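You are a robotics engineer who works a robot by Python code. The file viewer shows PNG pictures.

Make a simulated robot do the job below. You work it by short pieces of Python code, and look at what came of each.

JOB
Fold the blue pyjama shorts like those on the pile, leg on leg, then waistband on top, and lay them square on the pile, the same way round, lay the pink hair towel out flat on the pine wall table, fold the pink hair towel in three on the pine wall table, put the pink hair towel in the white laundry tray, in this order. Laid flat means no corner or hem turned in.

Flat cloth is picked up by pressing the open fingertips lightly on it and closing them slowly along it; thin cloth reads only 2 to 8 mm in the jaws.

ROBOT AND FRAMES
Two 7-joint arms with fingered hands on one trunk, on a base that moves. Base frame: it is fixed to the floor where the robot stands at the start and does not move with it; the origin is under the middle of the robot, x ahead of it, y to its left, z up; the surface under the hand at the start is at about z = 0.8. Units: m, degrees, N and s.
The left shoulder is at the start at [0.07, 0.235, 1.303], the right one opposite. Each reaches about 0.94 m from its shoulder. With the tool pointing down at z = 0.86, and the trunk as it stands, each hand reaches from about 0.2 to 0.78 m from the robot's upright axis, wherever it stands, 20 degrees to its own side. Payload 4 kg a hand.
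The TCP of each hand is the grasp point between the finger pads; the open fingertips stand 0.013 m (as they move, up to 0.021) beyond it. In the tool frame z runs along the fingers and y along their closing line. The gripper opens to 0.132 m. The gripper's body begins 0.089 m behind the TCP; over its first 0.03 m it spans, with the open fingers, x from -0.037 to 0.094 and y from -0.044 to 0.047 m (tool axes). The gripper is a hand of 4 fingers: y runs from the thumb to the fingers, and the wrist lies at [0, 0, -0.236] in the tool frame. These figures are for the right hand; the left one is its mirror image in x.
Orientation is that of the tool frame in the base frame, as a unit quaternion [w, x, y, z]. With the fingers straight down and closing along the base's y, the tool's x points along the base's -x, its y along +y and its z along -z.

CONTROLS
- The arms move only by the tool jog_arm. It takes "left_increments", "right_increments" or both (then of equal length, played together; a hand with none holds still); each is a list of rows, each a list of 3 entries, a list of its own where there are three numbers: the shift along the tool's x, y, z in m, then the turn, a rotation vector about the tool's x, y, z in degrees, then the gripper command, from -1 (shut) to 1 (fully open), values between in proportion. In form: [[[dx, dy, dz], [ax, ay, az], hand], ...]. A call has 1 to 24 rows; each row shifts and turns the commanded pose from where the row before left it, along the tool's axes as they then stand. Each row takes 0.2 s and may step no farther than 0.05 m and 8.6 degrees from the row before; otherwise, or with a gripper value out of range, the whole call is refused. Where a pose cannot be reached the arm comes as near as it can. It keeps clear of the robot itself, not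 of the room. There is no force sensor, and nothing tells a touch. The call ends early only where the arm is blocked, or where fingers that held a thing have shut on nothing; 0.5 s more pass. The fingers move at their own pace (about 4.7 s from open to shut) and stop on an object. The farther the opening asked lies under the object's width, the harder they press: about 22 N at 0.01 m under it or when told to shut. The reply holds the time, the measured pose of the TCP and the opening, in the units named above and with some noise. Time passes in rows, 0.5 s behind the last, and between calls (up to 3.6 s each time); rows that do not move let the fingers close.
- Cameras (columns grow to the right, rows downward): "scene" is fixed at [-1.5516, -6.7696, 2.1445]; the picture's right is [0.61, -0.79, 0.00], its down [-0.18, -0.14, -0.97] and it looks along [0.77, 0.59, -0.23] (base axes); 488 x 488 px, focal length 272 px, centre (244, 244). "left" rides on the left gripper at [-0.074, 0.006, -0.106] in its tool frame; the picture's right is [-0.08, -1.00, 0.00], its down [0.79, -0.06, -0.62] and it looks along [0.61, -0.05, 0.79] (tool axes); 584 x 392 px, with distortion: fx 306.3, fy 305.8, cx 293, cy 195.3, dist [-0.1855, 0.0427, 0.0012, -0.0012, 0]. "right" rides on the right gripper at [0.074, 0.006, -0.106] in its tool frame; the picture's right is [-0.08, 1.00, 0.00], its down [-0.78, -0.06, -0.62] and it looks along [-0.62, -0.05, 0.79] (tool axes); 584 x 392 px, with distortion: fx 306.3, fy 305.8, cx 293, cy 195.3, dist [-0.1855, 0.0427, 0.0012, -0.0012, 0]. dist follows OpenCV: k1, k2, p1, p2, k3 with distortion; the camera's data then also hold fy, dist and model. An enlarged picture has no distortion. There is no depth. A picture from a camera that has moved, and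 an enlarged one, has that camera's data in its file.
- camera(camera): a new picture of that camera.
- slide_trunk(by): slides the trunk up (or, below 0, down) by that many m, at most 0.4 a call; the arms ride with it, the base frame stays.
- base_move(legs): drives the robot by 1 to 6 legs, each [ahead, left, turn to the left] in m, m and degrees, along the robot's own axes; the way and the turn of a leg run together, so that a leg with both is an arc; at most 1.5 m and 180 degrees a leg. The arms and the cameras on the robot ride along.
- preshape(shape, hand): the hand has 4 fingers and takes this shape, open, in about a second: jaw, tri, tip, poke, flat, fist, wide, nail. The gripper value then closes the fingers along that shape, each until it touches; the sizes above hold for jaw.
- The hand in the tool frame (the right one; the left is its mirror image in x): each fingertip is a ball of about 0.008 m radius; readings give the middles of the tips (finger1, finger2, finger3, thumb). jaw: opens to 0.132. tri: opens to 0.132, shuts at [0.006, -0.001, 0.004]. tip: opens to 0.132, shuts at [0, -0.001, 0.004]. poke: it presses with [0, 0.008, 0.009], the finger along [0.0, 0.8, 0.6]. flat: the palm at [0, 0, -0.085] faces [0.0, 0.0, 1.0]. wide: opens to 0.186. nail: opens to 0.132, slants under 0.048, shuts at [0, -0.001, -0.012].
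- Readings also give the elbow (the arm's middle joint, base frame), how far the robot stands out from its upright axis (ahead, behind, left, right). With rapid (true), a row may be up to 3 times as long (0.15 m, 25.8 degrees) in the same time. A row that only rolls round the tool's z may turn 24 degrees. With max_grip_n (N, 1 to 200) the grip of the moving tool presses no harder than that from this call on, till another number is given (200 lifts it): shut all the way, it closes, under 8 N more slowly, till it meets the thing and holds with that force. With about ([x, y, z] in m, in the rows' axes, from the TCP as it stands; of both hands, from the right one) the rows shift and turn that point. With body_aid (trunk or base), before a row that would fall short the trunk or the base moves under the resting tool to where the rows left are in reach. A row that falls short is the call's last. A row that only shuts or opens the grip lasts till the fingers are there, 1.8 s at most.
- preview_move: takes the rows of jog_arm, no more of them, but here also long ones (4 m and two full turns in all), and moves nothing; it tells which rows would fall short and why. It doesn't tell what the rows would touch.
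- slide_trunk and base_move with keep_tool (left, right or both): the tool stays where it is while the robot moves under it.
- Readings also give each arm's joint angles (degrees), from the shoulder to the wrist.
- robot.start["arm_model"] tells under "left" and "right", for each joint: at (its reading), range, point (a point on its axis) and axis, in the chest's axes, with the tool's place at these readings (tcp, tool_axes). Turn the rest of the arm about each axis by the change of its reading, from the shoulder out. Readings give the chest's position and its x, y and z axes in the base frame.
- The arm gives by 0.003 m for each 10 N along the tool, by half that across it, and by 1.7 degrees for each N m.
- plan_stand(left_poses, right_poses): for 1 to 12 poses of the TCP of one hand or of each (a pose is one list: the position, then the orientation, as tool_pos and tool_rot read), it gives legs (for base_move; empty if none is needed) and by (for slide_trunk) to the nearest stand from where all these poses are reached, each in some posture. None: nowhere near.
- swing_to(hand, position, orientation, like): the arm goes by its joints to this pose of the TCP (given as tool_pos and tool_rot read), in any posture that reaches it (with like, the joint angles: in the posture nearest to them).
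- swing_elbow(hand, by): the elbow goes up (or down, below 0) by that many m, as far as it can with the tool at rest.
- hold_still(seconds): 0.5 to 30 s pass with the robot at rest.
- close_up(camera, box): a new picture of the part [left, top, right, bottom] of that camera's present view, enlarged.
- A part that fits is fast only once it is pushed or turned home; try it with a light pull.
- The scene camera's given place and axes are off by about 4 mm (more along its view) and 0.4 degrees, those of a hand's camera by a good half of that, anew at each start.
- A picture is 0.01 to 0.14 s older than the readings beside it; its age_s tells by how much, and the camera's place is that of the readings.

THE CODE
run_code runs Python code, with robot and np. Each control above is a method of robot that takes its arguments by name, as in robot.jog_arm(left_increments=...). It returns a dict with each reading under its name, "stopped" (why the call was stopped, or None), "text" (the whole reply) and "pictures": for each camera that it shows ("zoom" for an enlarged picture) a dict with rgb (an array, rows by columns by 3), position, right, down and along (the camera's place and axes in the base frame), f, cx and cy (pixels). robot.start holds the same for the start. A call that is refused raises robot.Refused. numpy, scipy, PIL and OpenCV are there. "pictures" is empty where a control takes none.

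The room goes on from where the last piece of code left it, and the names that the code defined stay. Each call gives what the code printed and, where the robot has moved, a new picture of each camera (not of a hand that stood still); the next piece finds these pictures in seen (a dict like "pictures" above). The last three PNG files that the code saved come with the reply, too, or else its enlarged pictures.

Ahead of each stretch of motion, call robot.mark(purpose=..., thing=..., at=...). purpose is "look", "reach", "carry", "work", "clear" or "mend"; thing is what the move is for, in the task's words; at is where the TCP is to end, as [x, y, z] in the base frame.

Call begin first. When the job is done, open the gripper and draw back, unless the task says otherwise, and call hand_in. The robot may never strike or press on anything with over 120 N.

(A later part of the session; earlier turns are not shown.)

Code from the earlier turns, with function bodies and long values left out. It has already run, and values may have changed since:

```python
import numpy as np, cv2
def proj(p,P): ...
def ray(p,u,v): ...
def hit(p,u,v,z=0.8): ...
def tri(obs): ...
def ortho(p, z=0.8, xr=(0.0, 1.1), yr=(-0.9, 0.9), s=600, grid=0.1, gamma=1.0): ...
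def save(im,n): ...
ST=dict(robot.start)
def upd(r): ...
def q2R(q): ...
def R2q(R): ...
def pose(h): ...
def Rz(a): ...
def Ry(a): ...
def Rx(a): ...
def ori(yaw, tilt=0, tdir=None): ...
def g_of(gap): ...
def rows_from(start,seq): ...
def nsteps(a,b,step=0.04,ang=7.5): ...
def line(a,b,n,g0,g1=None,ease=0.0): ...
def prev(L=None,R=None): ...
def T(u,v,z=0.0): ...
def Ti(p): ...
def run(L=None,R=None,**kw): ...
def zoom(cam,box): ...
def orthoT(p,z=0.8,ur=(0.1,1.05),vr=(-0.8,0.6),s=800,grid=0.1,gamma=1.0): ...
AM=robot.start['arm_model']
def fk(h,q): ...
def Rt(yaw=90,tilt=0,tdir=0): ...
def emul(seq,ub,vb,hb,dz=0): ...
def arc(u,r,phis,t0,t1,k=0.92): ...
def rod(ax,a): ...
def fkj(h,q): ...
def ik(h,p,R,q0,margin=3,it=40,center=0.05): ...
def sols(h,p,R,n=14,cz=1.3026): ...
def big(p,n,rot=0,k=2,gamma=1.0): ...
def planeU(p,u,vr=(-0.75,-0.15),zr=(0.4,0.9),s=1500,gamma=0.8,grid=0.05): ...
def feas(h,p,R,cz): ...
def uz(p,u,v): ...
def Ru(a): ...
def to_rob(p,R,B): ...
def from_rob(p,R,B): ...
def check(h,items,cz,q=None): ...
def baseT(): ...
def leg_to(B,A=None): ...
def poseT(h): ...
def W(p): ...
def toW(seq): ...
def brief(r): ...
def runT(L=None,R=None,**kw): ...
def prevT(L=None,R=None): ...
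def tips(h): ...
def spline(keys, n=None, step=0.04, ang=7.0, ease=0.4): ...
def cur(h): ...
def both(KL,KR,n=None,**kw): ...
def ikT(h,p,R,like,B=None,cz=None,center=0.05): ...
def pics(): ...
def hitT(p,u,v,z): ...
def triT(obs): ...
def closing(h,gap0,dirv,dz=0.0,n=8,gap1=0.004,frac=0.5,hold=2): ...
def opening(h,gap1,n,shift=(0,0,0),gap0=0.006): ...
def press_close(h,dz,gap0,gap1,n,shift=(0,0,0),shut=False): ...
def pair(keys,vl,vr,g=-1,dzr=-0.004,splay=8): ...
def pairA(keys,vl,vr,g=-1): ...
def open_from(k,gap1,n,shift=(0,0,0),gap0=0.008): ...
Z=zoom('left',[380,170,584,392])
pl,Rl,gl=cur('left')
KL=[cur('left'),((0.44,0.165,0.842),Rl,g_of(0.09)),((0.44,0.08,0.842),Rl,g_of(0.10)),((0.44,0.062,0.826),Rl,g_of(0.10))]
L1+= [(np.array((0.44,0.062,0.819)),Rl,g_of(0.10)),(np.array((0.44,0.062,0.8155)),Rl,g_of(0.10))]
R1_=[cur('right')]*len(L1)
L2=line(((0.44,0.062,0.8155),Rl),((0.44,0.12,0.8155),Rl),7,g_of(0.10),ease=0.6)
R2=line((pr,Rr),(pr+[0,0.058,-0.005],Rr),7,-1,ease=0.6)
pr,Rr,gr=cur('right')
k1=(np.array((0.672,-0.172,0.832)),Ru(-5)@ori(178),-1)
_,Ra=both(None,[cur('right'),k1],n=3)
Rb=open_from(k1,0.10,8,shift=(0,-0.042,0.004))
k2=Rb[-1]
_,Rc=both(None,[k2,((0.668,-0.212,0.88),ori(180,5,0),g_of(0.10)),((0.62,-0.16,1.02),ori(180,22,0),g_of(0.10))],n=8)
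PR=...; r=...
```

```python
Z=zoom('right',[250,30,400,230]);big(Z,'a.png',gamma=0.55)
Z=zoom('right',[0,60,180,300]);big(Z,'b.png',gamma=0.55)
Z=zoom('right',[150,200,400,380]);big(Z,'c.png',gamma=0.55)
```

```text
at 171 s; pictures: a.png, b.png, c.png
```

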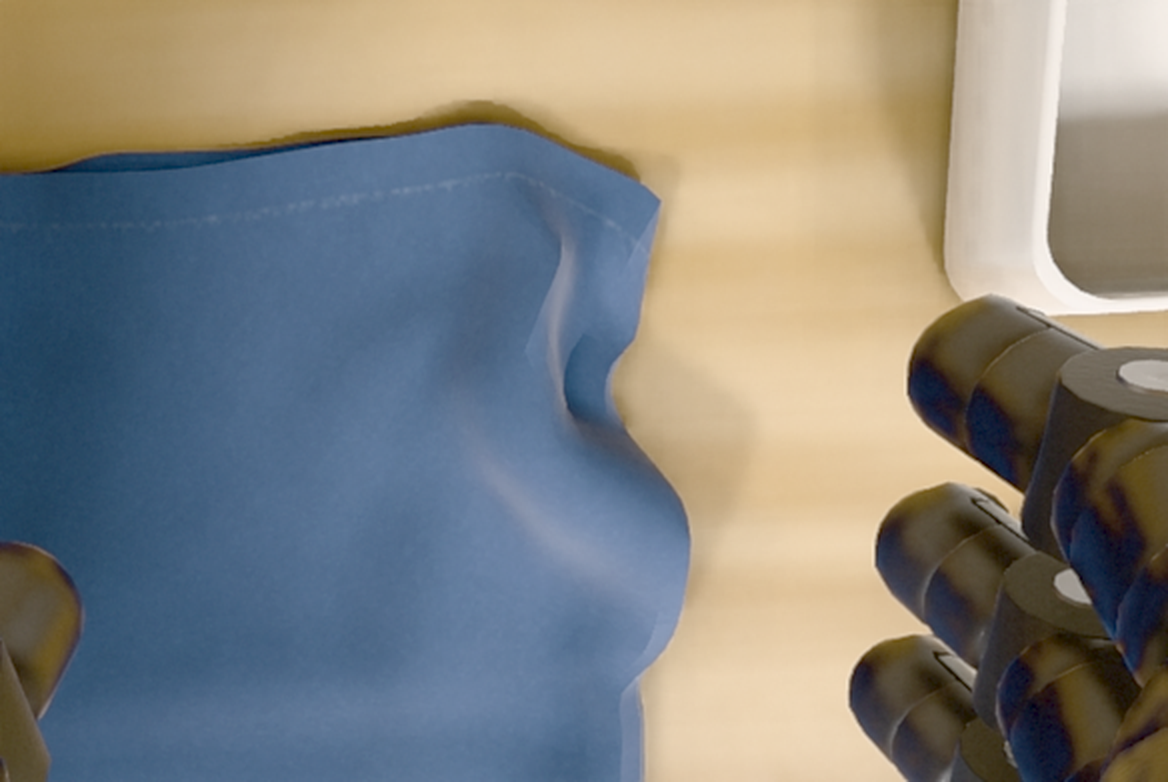

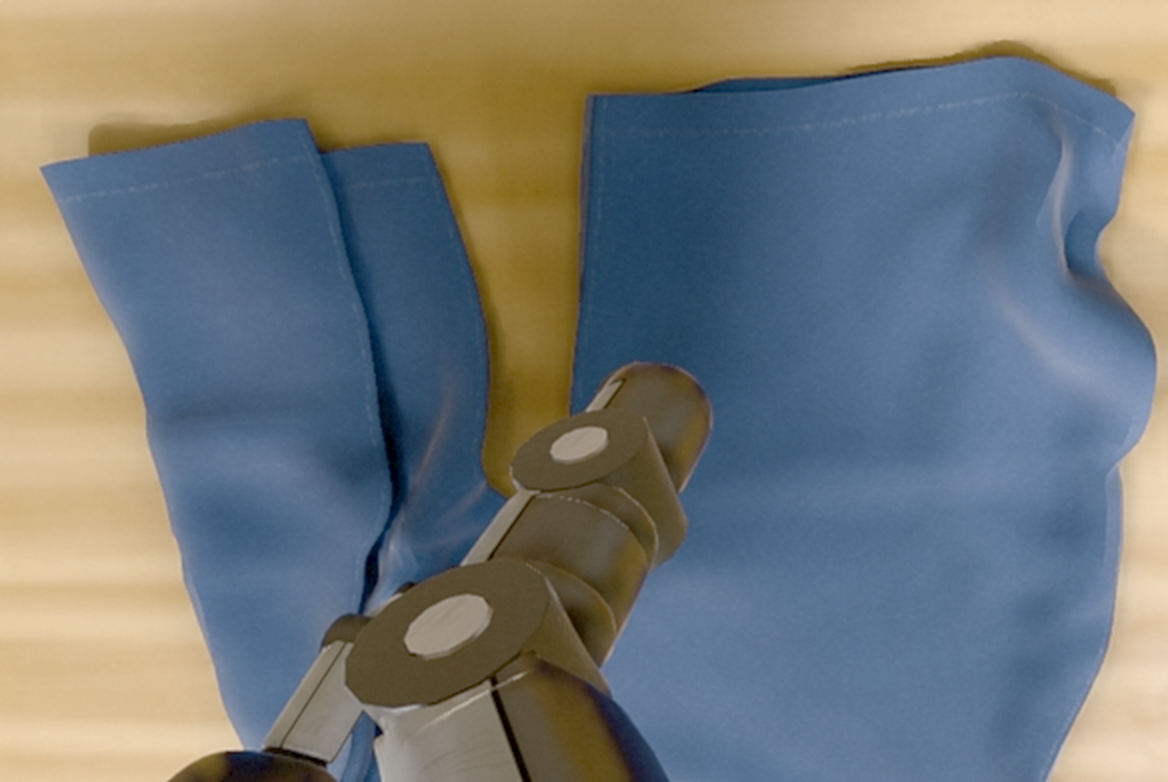

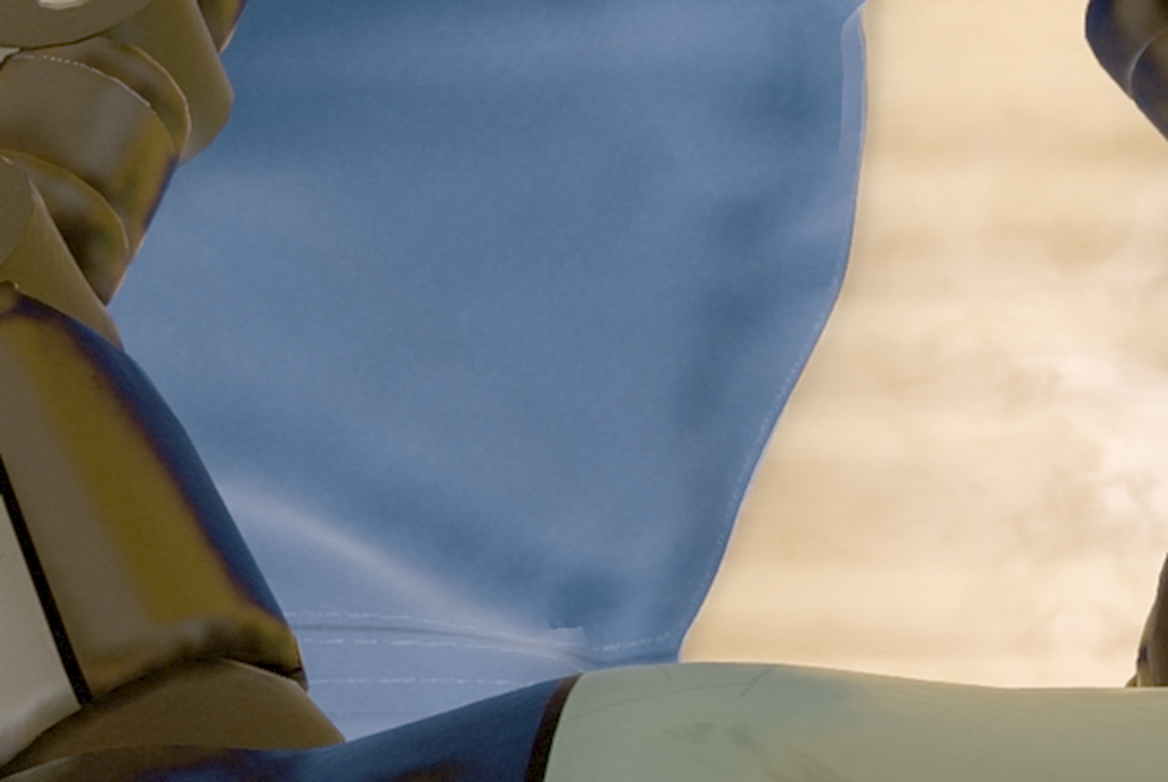

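```python
robot.mark(purpose='reach',thing='blue pyjama shorts, left waist corner',at=W((0.32,0.2,0.83)))
pl,Rl,gl=cur('left')
KL=[cur('left'),((0.44,0.122,0.86),ori(72),g_of(0.10)),((0.40,0.16,0.93),ori(35),g_of(0.09)),((0.36,0.19,0.94),ori(5),g_of(0.08))]
L,_=both(KL,None,n=11)
r=prevT(L,None);print(r['text'][:100])
if 'every row' in r['text']:
    r=runT(L,None);brief(r)
    PR0=PR
    PL,PR=pics()
    big(PL,'a.png',gamma=0.6);big(PR,'b.png',gamma=0.6)
    A=orthoT(PL,0.808,(0.15,0.8),(-0.3,0.4),1100,0.05,0.6);B=orthoT(PR,0.808,(0.15,0.8),(-0.3,0.4),1100,0.05,0.6)
    save(np.hstack([A,B]),'c.png')
```

```text
every row is in reach
left fingertips at the last pose, as now bent (base frame): [[0.254, 0.376, 0.929], [0.234, 0.365, 0.929], [0.213, 0.355, 0.929], [0.287, 0.261, 0.93]]
every row is in reach
left fingertips at the last pose, as now bent (base frame): [[0.254, 0.376, 0.
t 173.5 stopped None
  left uvz [0.3585 0.1931 0.9345] z-axis [-0.    -0.002 -1.   ] y-axis [-0.086  0.996 -0.002] gap 0.079 q [108.7, 27.6, -114.7, 126.9, -67.6, 3.9, -103.3] elb [0.23 0.42 1.35]
  right uvz [ 0.6208 -0.1592  1.0203] z-axis [ 0.369 -0.004 -0.929] y-axis [ 0.    -1.     0.004] gap 0.0992 q [126.8, 57.5, -123.7, 130.8, -78.0, -8.6, -86.0] elb [ 0.48 -0.43  1.38]
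  base [ 0.044 -0.072 24.6  ] chest z 1.2633
t 173.5 stopped None
  left uvz [0.3585 0.1931 0.9345] z-axis [-0.    -0.002 -1.   ] y-axis [-0.086  0.996 -0.002] gap 0.079 q [108.7, 27.6, -114.7, 126.9, -67.6, 3.9, -103.3] elb [0.23 0.42 1.35]
  right uvz [ 0.6208 -0.1592  1.0203] z-axis [ 0.369 -0.004 -0.929] y-axis [ 0.    -1.     0.004] gap 0.0992 q [126.8, 57.5, -123.7, 130.8, -78.0, -8.6, -86.0] elb [ 0.48 -0.43  1.38]
  base [ 0.044 -0.072 24.6  ] chest z 1.2633
at 173 s; pictures: scene, left, a.png, b.png, c.png
```

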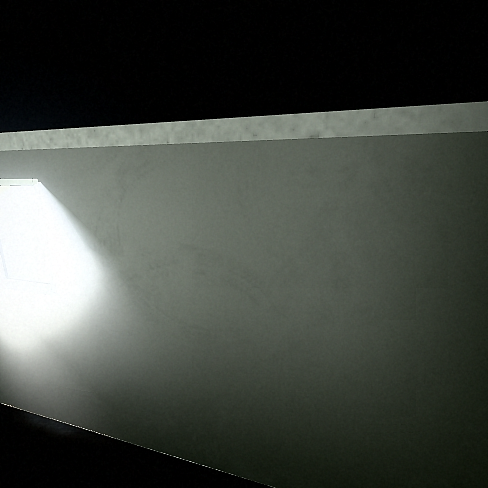

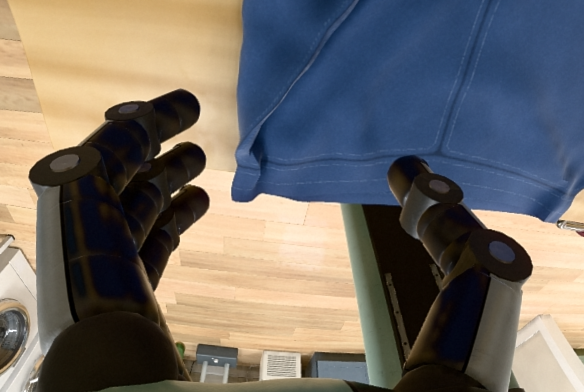

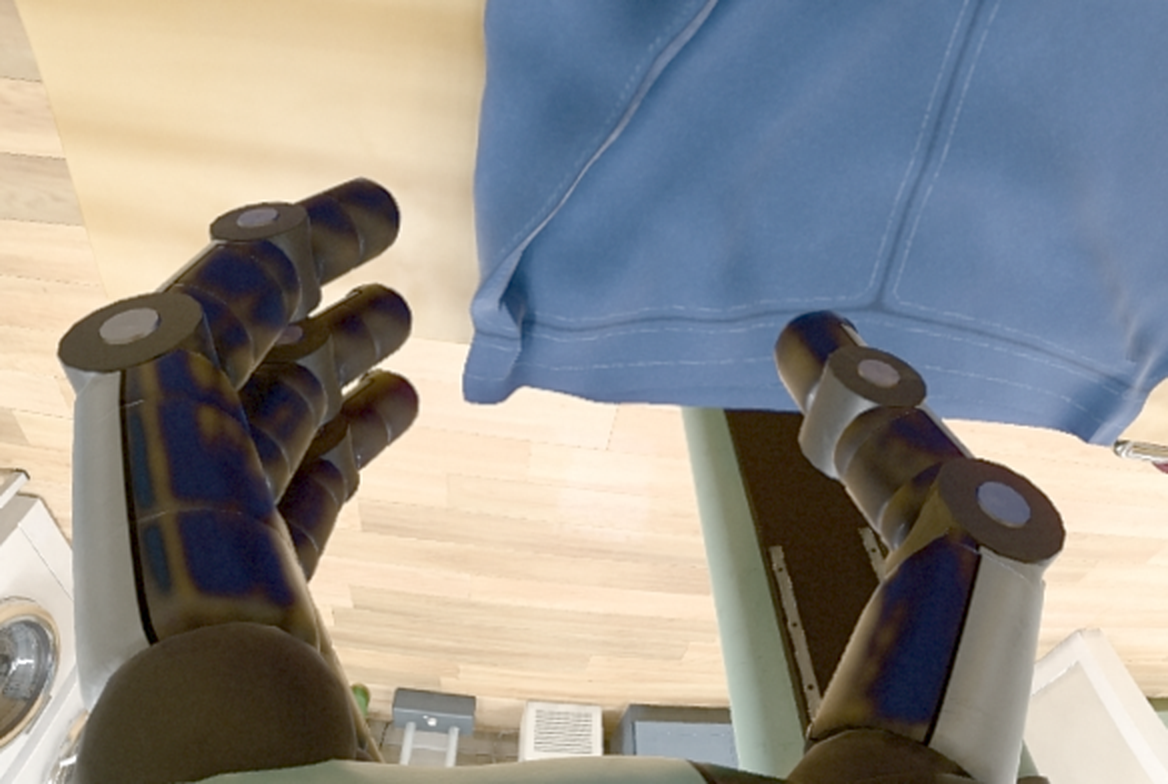

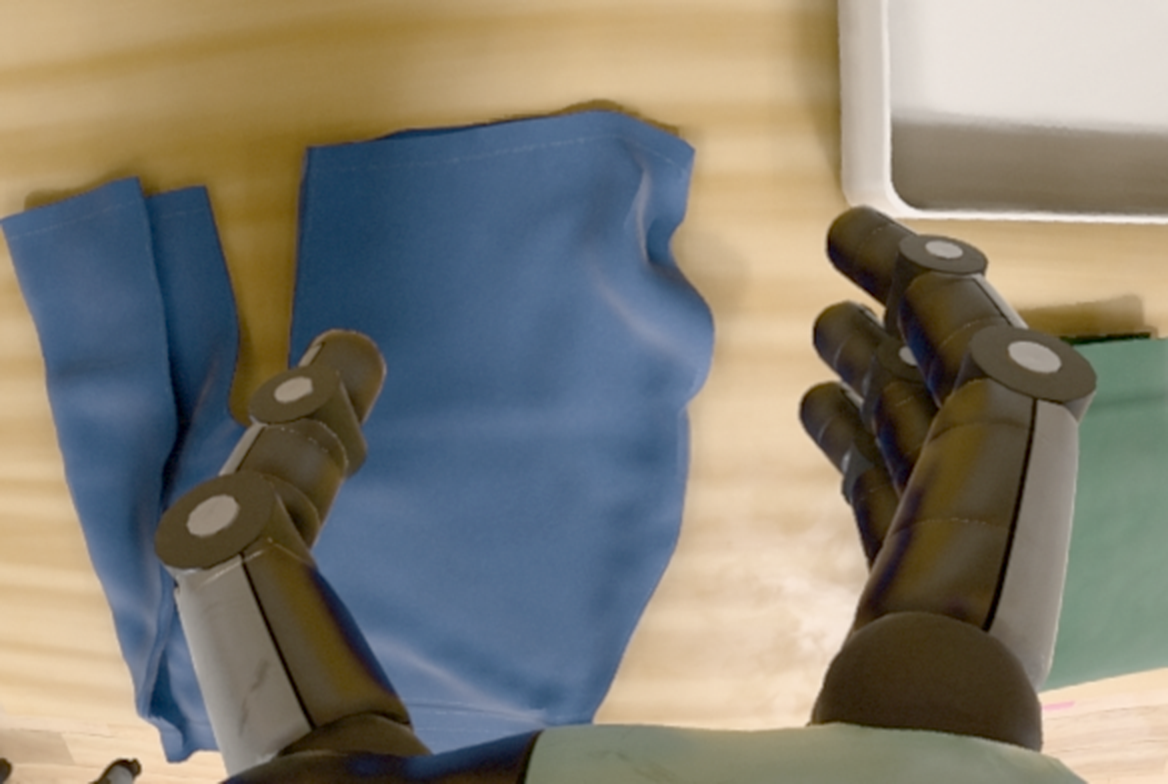

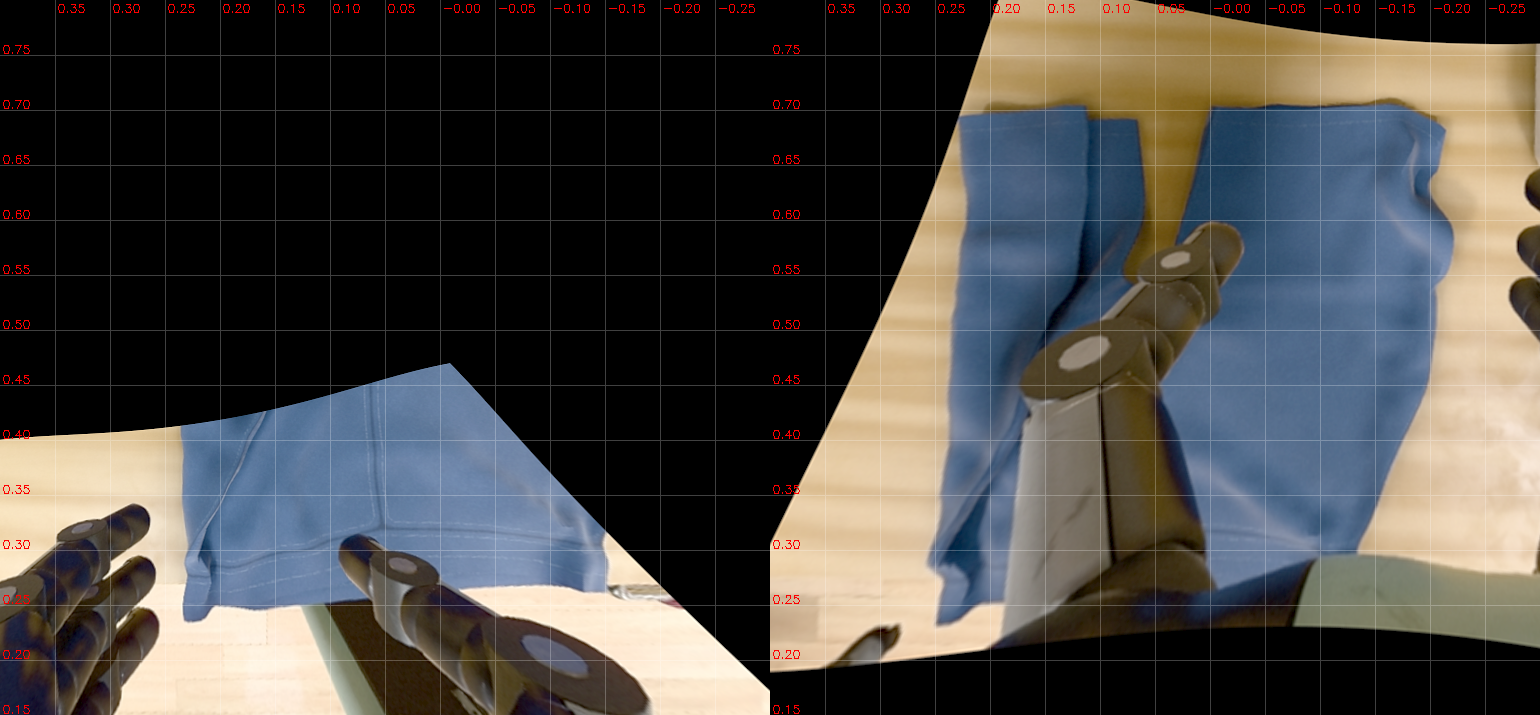

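```python
Z1=zoom('left',[200,100,320,220]);big(Z1,'a.png',gamma=0.55)
Z2=zoom('right',[40,300,140,392]);big(Z2,'b.png',gamma=0.55)
Z3=zoom('right',[0,70,130,200]);big(Z3,'c.png',gamma=0.55)
print(Z1['rgb'].shape,Z2['rgb'].shape,Z3['rgb'].shape)
```

```text
(391, 584, 3) (391, 584, 3) (391, 584, 3)
at 173 s; pictures: a.png, b.png, c.png
```

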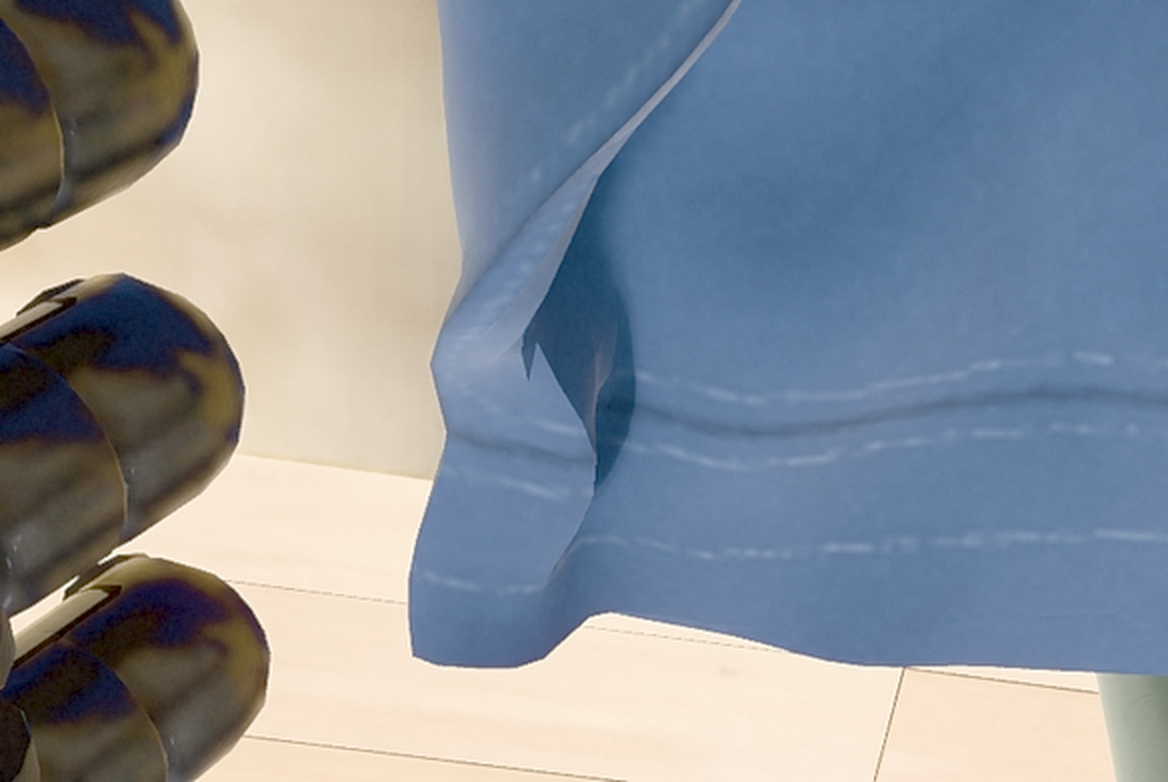

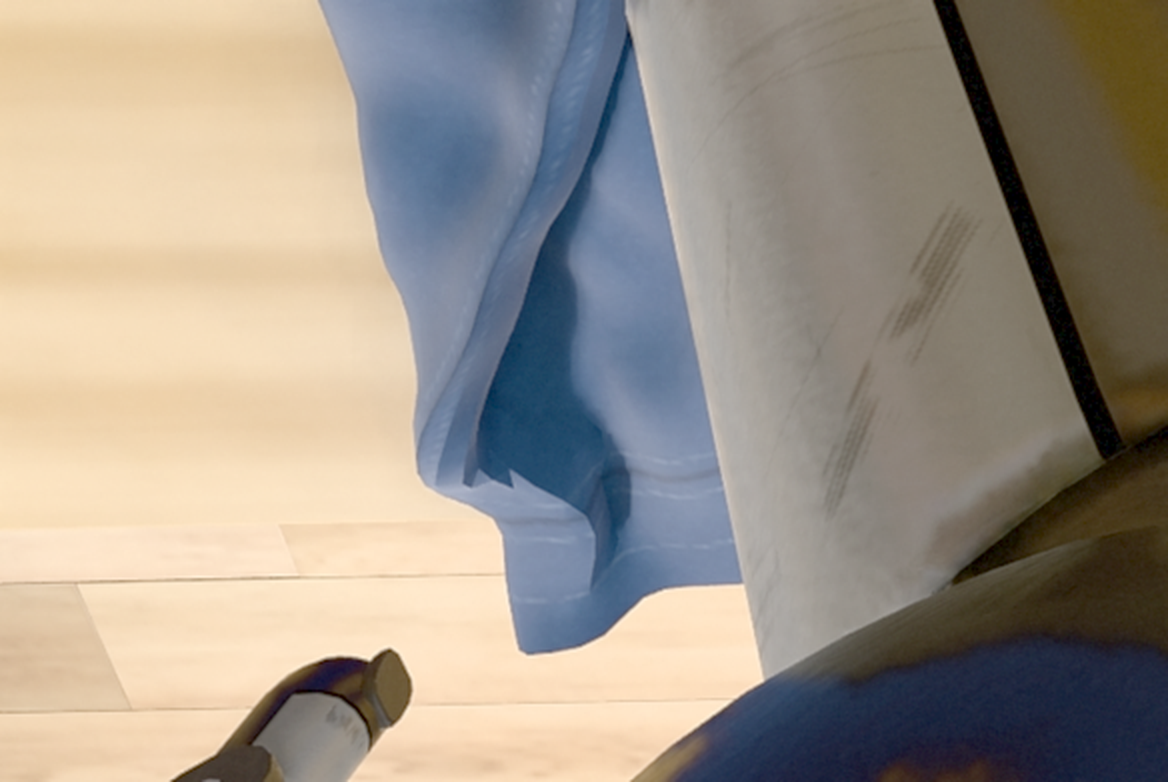

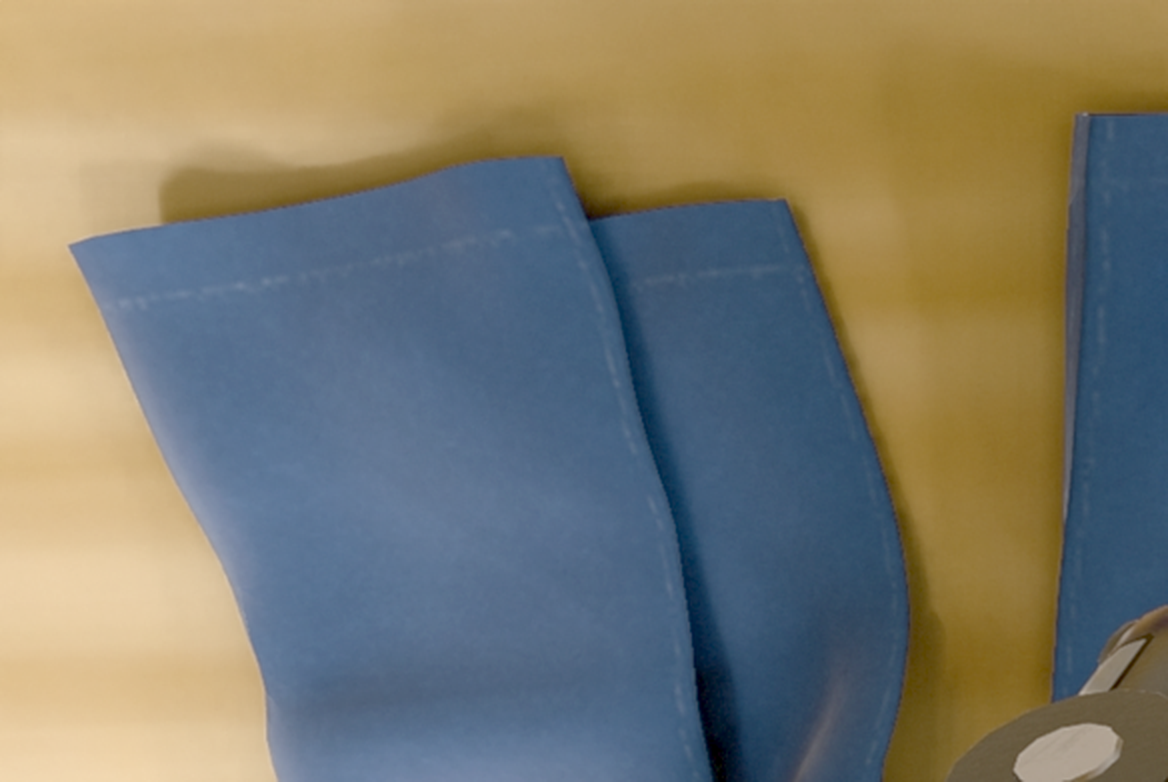

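```python
for a,b in [((528,378),(468,485)),((595,465),(590,525)),((470,665),(535,652)),((432,365),(420,470)),((610,613),(665,590))]:
    print(triT([(Z1,a[0]/2,a[1]/2),(Z2,b[0]/2,b[1]/2)]))
for z in (0.808,0.815,0.825): print(z,hitT(Z3,562/2,157/2,z),hitT(Z3,70/2,245/2,z),hitT(Z3,787/2,200/2,z),hitT(Z3,1078/2,114/2,z))
print(ST['left_joint angles'],ST['right_joint angles'])
print(AM['left']['range'] if 'range' in AM['left'] else [j['range'] for j in AM['left']['joints']])
```

```text
(array([0.3054, 0.2179, 0.8317]), [array([ -2.5, -11.1]), array([1.2, 6.6])])
(array([0.2817, 0.2078, 0.8184]), [array([-0.1,  0.1]), array([ 0.1, -0. ])])
(array([0.2531, 0.2221, 0.828 ]), [array([-0.8, -4.8]), array([0.1, 3.5])])
(array([0.3058, 0.2305, 0.8297]), [array([ -4.1, -17.5]), array([ 1.9, 10.2])])
(array([0.252 , 0.2032, 0.8115]), [array([-0.5, -2.7]), array([0.2, 1.9])])
0.808 [0.7031 0.1122 0.808 ] [0.6935 0.2288 0.808 ] [0.6909 0.0653 0.808 ] [ 0.7032 -0.002   0.808 ]
0.815 [0.702  0.1065 0.815 ] [0.6926 0.2206 0.815 ] [0.6901 0.0605 0.815 ] [ 0.7021 -0.0054  0.815 ]
0.825 [0.7005 0.0984 0.825 ] [0.6914 0.2091 0.825 ] [0.6889 0.0538 0.825 ] [ 0.7005 -0.0101  0.825 ]
[108.7, 27.6, -114.7, 126.9, -67.6, 3.9, -103.3] [126.8, 57.5, -123.7, 130.8, -78.0, -8.6, -86.0]
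[[-66.0, 170.0], [-23.0, 147.0], [-147.0, 147.0], [2.0, 144.0], [-84.0, 84.0], [-115.0, 115.0], [-172.0, 172.0]]
at 173 s; pictures: none, as the robot has not moved
```

```python
gl=g_of(0.055);gr=g_of(0.06)
KL=[cur('left'),((0.33,0.215,0.885),ori(2),gl),((0.318,0.222,0.85),ori(0),gl)]
KR=[cur('right'),((0.64,-0.02,0.97),ori(180,16,0),g_of(0.08)),((0.668,0.105,0.89),ori(180,4,0),gr),((0.672,0.125,0.85),ori(180),gr)]
L,R=both(KL,KR,n=10)
KL2=[L[-1],((0.318,0.21,0.82),ori(0),-1),((0.318,0.15,0.92),Ru(-5)@ori(0),-1),((0.318,0.055,0.98),Ru(-8)@ori(0),-1),((0.318,-0.05,0.925),Ru(-15)@ori(0),-1),((0.318,-0.128,0.838),Ru(-20)@ori(0),-1)]
KR2=[R[-1],((0.672,0.15,0.816),ori(180),-1),((0.672,0.135,0.94),ori(180,12,0),-1),((0.672,0.02,1.05),Ru(-8)@ori(180,15,0),-1),((0.672,-0.13,0.955),Ru(-18)@ori(180,10,0),-1),((0.672,-0.236,0.845),Ru(-25)@ori(180,5,0),-1)]
r=prevT(L+KL2[1:],R+KR2[1:]);print(r['text'][:1200])
check('left',[(np.array(k[0]),k[1],baseT()) for k in KL2],1.263,np.radians(ST['left_joint angles']))
check('right',[(np.array(k[0]),k[1],baseT()) for k in KR2],1.263,np.radians(ST['right_joint angles']))
```

```text
every row is in reach
left fingertips at the last pose, as now bent (base frame): [[0.348, 0.049, 0.816], [0.326, 0.04, 0.816], [0.305, 0.032, 0.816], [0.36, -0.043, 0.849]]
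right fingertips at the last pose, as now bent (base frame): [[0.754, -0.008, 0.866], [0.733, -0.017, 0.864], [0.711, -0.026, 0.863], [0.693, 0.082, 0.816]]
every row is in reach
left fingertips at the last pose, as now bent (base frame): [[0.348, 0.049, 0.816], [0.326, 0.04, 0.816], [0.305, 0.032, 0.816], [0.36, -0.043, 0.849]]
right fingertips at the last pose, as now bent (base frame): [[0.754, -0.008, 0.866], [0.733, -0.017, 0.864], [0.711, -0.026, 0.863], [0.693, 0.082, 0.816]]
left [0.32 0.22 0.85] err 0.000 [  99.   33. -123.  127.  -62.  -10. -115.] elb [0.22 0.45 1.3 ] wr [0.32 0.22 1.09]
left [0.32 0.21 0.82] err 0.000 [  94.   30. -124.  124.  -61.  -14. -115.] elb [0.23 0.44 1.27] wr [0.32 0.21 1.06]
left [0.32 0.15 0.92] err 0.000 [ 104.   29. -112.  134.  -65.   -1. -102.] elb [0.23 0.43 1.33] wr [0.32 0.17 1.16]
left [0.32 0.06 0.98] err 0.000 [ 108.   16. -102.  134.  -65.    8.  -86.] elb [0.28 0.37 1.37] wr [0.32 0.09 1.21]
left [ 0.32 -0.05  0.92] err 0.000 [  99.    2. -104.  126.  -59.   -3.  -83.] elb [0.33 0.3  1.31] wr [0.32 0.01 1.15]
left [ 0.32 -0.13  0.84] err 0.000 [  85.   -8. -112.  113.  -51.  -13.  -90.] elb [0.35 0.24 1.22] wr [ 0.32 -0.05  1.06]
right [0.67 0.13 0.85] err 0.000 [  93.    2. -125.   51.  -63.   23. -101.] elb [ 0.52 -0.1   1.26] wr [0.67 0.12 1.09]
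right [0.67 0.15 0.82] err 0.000 [  87.   -6. -129.   37.  -62.   28. -104.] elb [ 0.49 -0.06  1.22] wr [0.67 0.15 1.05]
right [0.67 0.14 0.94] err 0.000 [ 101.    7. -116.   69.  -70.    7.  -93.] elb [ 0.52 -0.13  1.32] wr [0.62 0.13 1.17]
right [0.67 0.02 1.05] err 0.000 [ 118.   19. -118.   88.  -81.   12.  -92.] elb [ 0.52 -0.21  1.41] wr [0.61 0.05 1.28]
right [ 0.67 -0.13  0.96] err 0.000 [ 113.   31. -128.   98.  -79.    5.  -96.] elb [ 0.54 -0.28  1.37] wr [ 0.63 -0.06  1.18]
right [ 0.67 -0.24  0.84] err 0.000 [ 102.   36. -137.   91.  -74.   -1. -104.] elb [ 0.55 -0.3   1.3 ] wr [ 0.65 -0.14  1.06]
at 173 s; pictures: scene
```

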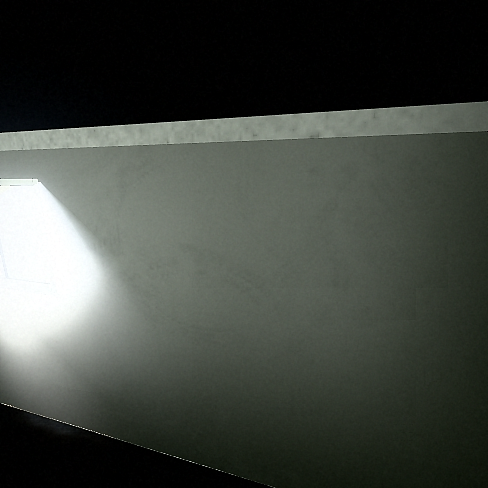

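```python
robot.mark(purpose='reach',thing='blue pyjama shorts, left side seam',at=W((0.672,0.125,0.82)))
r=runT(L,R);brief(r)
PL,PR=pics()
big(PL,'a.png',gamma=0.6);big(PR,'b.png',gamma=0.6)
print(tips('left'),tips('right'))
A=orthoT(PL,0.815,(0.2,0.45),(0.05,0.35),2200,0.025,0.6);B=orthoT(PR,0.812,(0.52,0.77),(-0.02,0.28),2200,0.025,0.6)
save(np.hstack([A,B]),'c.png')
```

```text
t 176.6 stopped None
  left uvz [0.3177 0.2227 0.8498] z-axis [-0.006 -0.001 -1.   ] y-axis [-0.003  1.    -0.001] gap 0.0545 q [99.9, 32.0, -123.7, 127.8, -62.2, -9.9, -113.9] elb [0.22 0.45 1.3 ]
  right uvz [0.6733 0.1257 0.8498] z-axis [ 0.001  0.006 -1.   ] y-axis [-0.004 -1.    -0.006] gap 0.0602 q [93.1, 4.2, -122.9, 54.6, -63.5, 20.7, -100.3] elb [ 0.52 -0.11  1.27]
  base [ 0.044 -0.072 24.6  ] chest z 1.2636
t 176.6 stopped None
  left uvz [0.3177 0.2227 0.8498] z-axis [-0.006 -0.001 -1.   ] y-axis [-0.003  1.    -0.001] gap 0.0545 q [99.9, 32.0, -123.7, 127.8, -62.2, -9.9, -113.9] elb [0.22 0.45 1.3 ]
  right uvz [0.6733 0.1257 0.8498] z-axis [ 0.001  0.006 -1.   ] y-axis [-0.004 -1.    -0.006] gap 0.0602 q [93.1, 4.2, -122.9, 54.6, -63.5, 20.7, -100.3] elb [ 0.52 -0.11  1.27]
  base [ 0.044 -0.072 24.6  ] chest z 1.2636
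[[0.3401 0.259  0.844 ]
 [0.3176 0.2585 0.8437]
 [0.2947 0.2576 0.8453]
 [0.3175 0.1855 0.846 ]] [[0.696  0.0871 0.8443]
 [0.6723 0.0863 0.8445]
 [0.6505 0.0881 0.8445]
 [0.6731 0.1657 0.8454]]
at 177 s; pictures: scene, right, left, a.png, b.png, c.png
```

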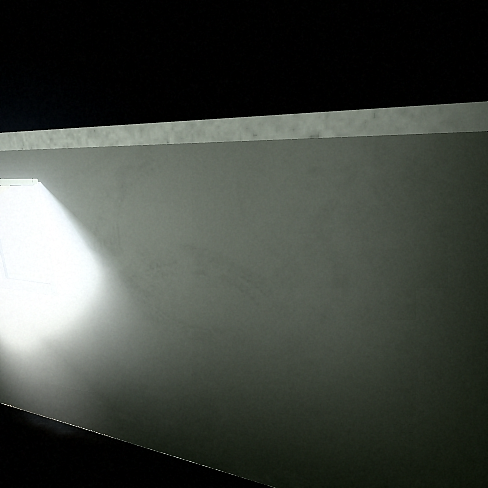

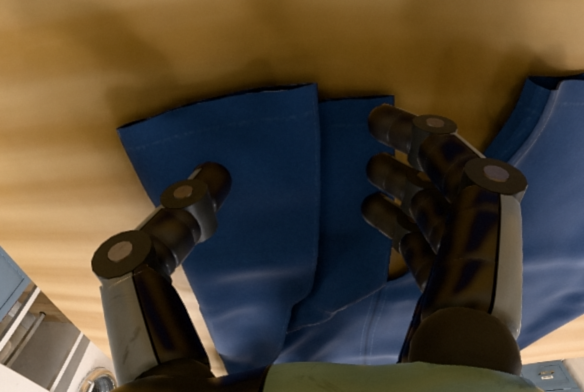

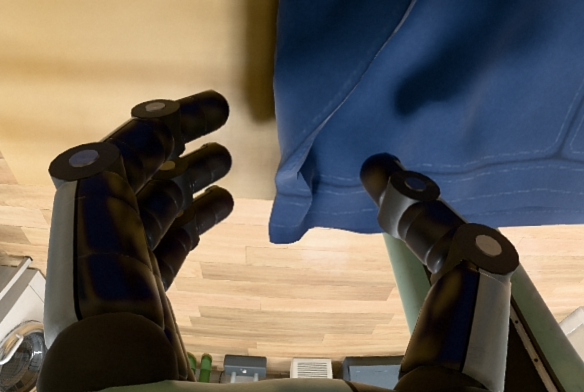

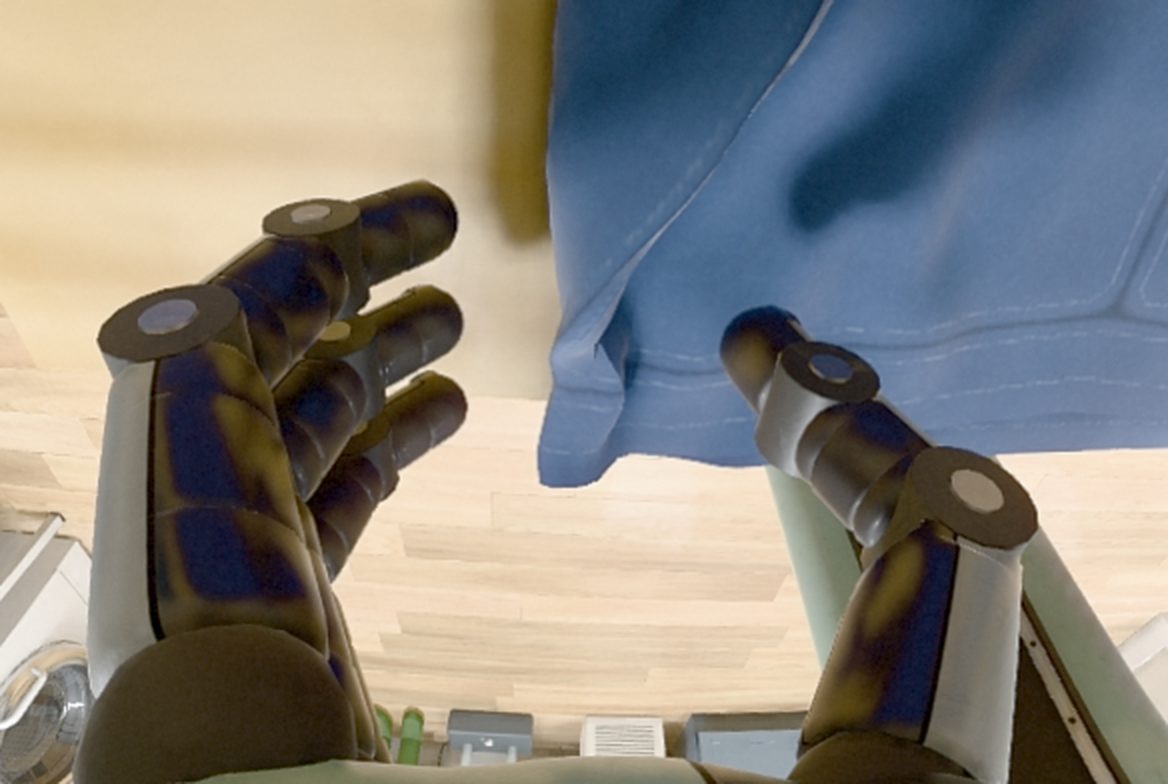

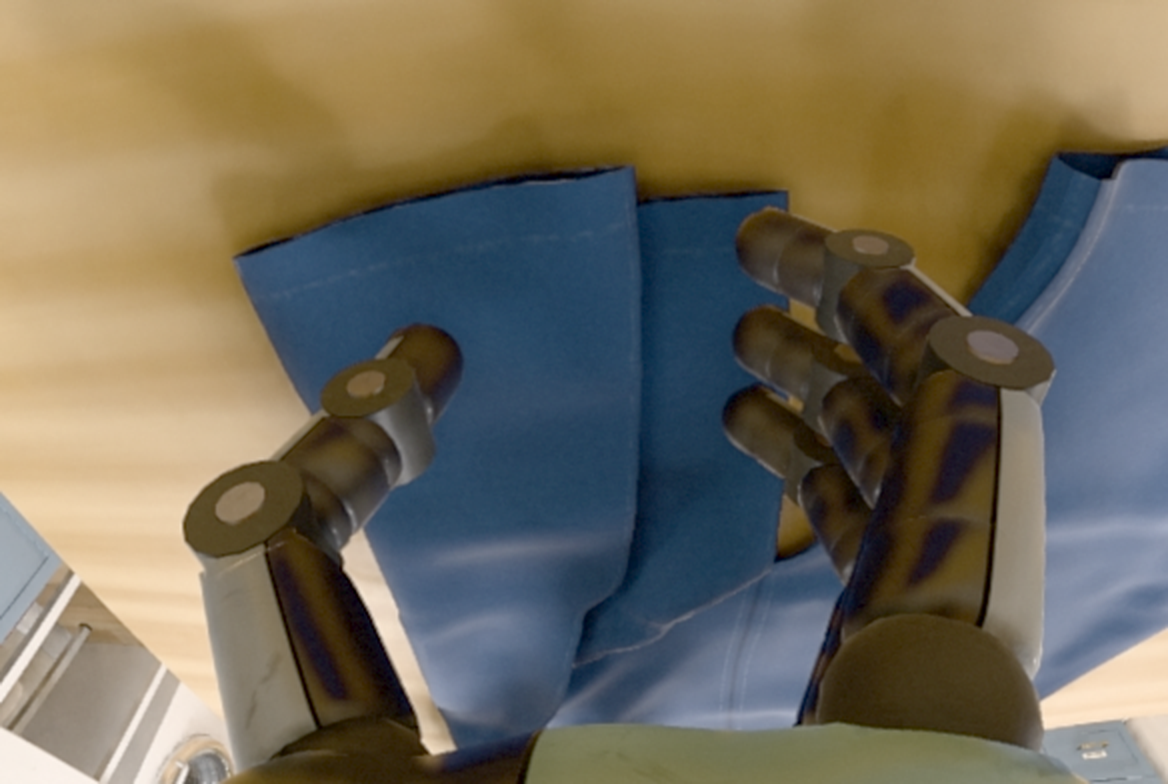

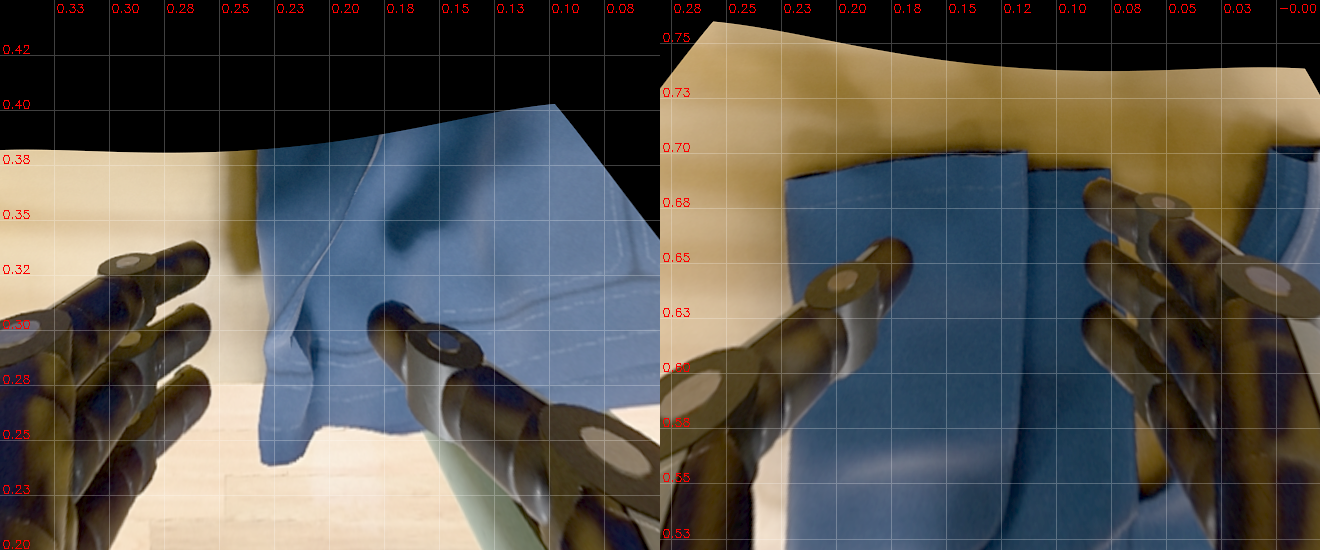

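```python
print('flap corner',triT([(Z3,562/2,157/2),(PR,634/2,168/2)]))
print('inner corner',triT([(Z3,787/2,200/2),(PR,788/2,192/2)]))
print('fold corner',triT([(Z3,70/2,245/2),(PR,235/2,258/2)]))
print('R inner corner',triT([(Z3,1078/2,114/2),(PR,1057/2,154/2)]))
Z4=zoom('left',[250,130,350,250]);big(Z4,'a.png',gamma=0.55)
```

```text
flap corner (array([0.7015, 0.1121, 0.8095]), [array([-1.4,  3.5]), array([ 1.4, -3.1])])
inner corner (array([0.6903, 0.0709, 0.8011]), [array([-1.2,  3.7]), array([ 1.4, -2.9])])
fold corner (array([0.6917, 0.2158, 0.82  ]), [array([-1.7,  0.9]), array([ 0.8, -1.1])])
R inner corner (array([ 0.7024, -0.0017,  0.8079]), [array([-0.3,  2.2]), array([ 0.9, -1.4])])
at 177 s; pictures: a.png
```

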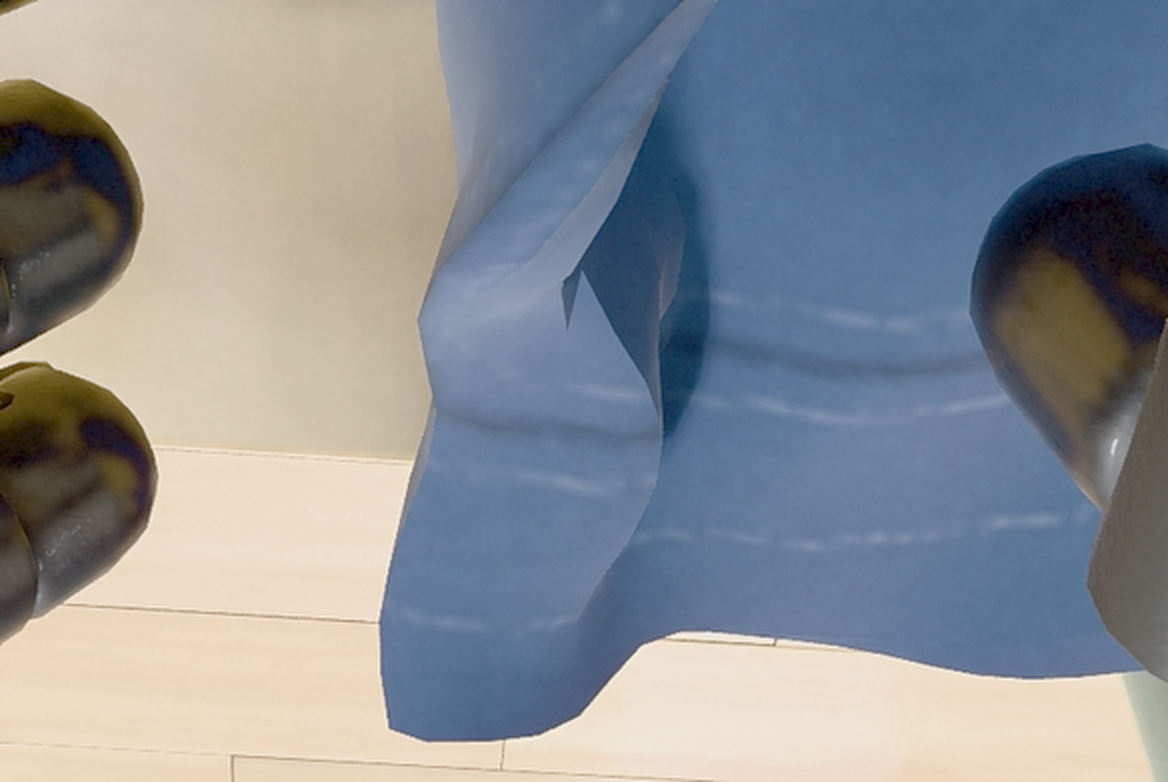

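```python
L=line(cur('left')[:2],((0.321,0.225,0.8195),ori(0)),4,g_of(0.055),ease=0.7)
R=line(cur('right')[:2],((0.672,0.130,0.8175),ori(180)),4,g_of(0.06),g_of(0.052),ease=0.7)
r=runT(L,R);
PL,PR=pics()
big(PL,'a.png',gamma=0.6);big(PR,'b.png',gamma=0.6)
print(tips('left'),tips('right'))
```

```text
t 177.9 stopped None
  left uvz [0.3212 0.225  0.8195] z-axis [ 0.004  0.001 -1.   ] y-axis [-0.003  1.     0.001] gap 0.0545 q [96.0, 31.3, -125.3, 124.3, -60.0, -13.4, -116.9] elb [0.22 0.45 1.28]
  right uvz [0.6716 0.1299 0.818 ] z-axis [ 0.001 -0.004 -1.   ] y-axis [ 0.003 -1.     0.004] gap 0.0522 q [89.5, 1.4, -124.9, 49.5, -61.7, 21.1, -101.5] elb [ 0.51 -0.09  1.24]
  base [ 0.044 -0.072 24.6  ] chest z 1.2636
[[0.3437 0.2612 0.814 ]
 [0.3212 0.2608 0.8134]
 [0.2983 0.2598 0.8148]
 [0.3211 0.1878 0.8157]] [[0.6938 0.0949 0.8135]
 [0.6713 0.0955 0.8134]
 [0.6487 0.0954 0.8124]
 [0.6718 0.1657 0.8137]]
at 178 s; pictures: scene, right, left, a.png, b.png
```

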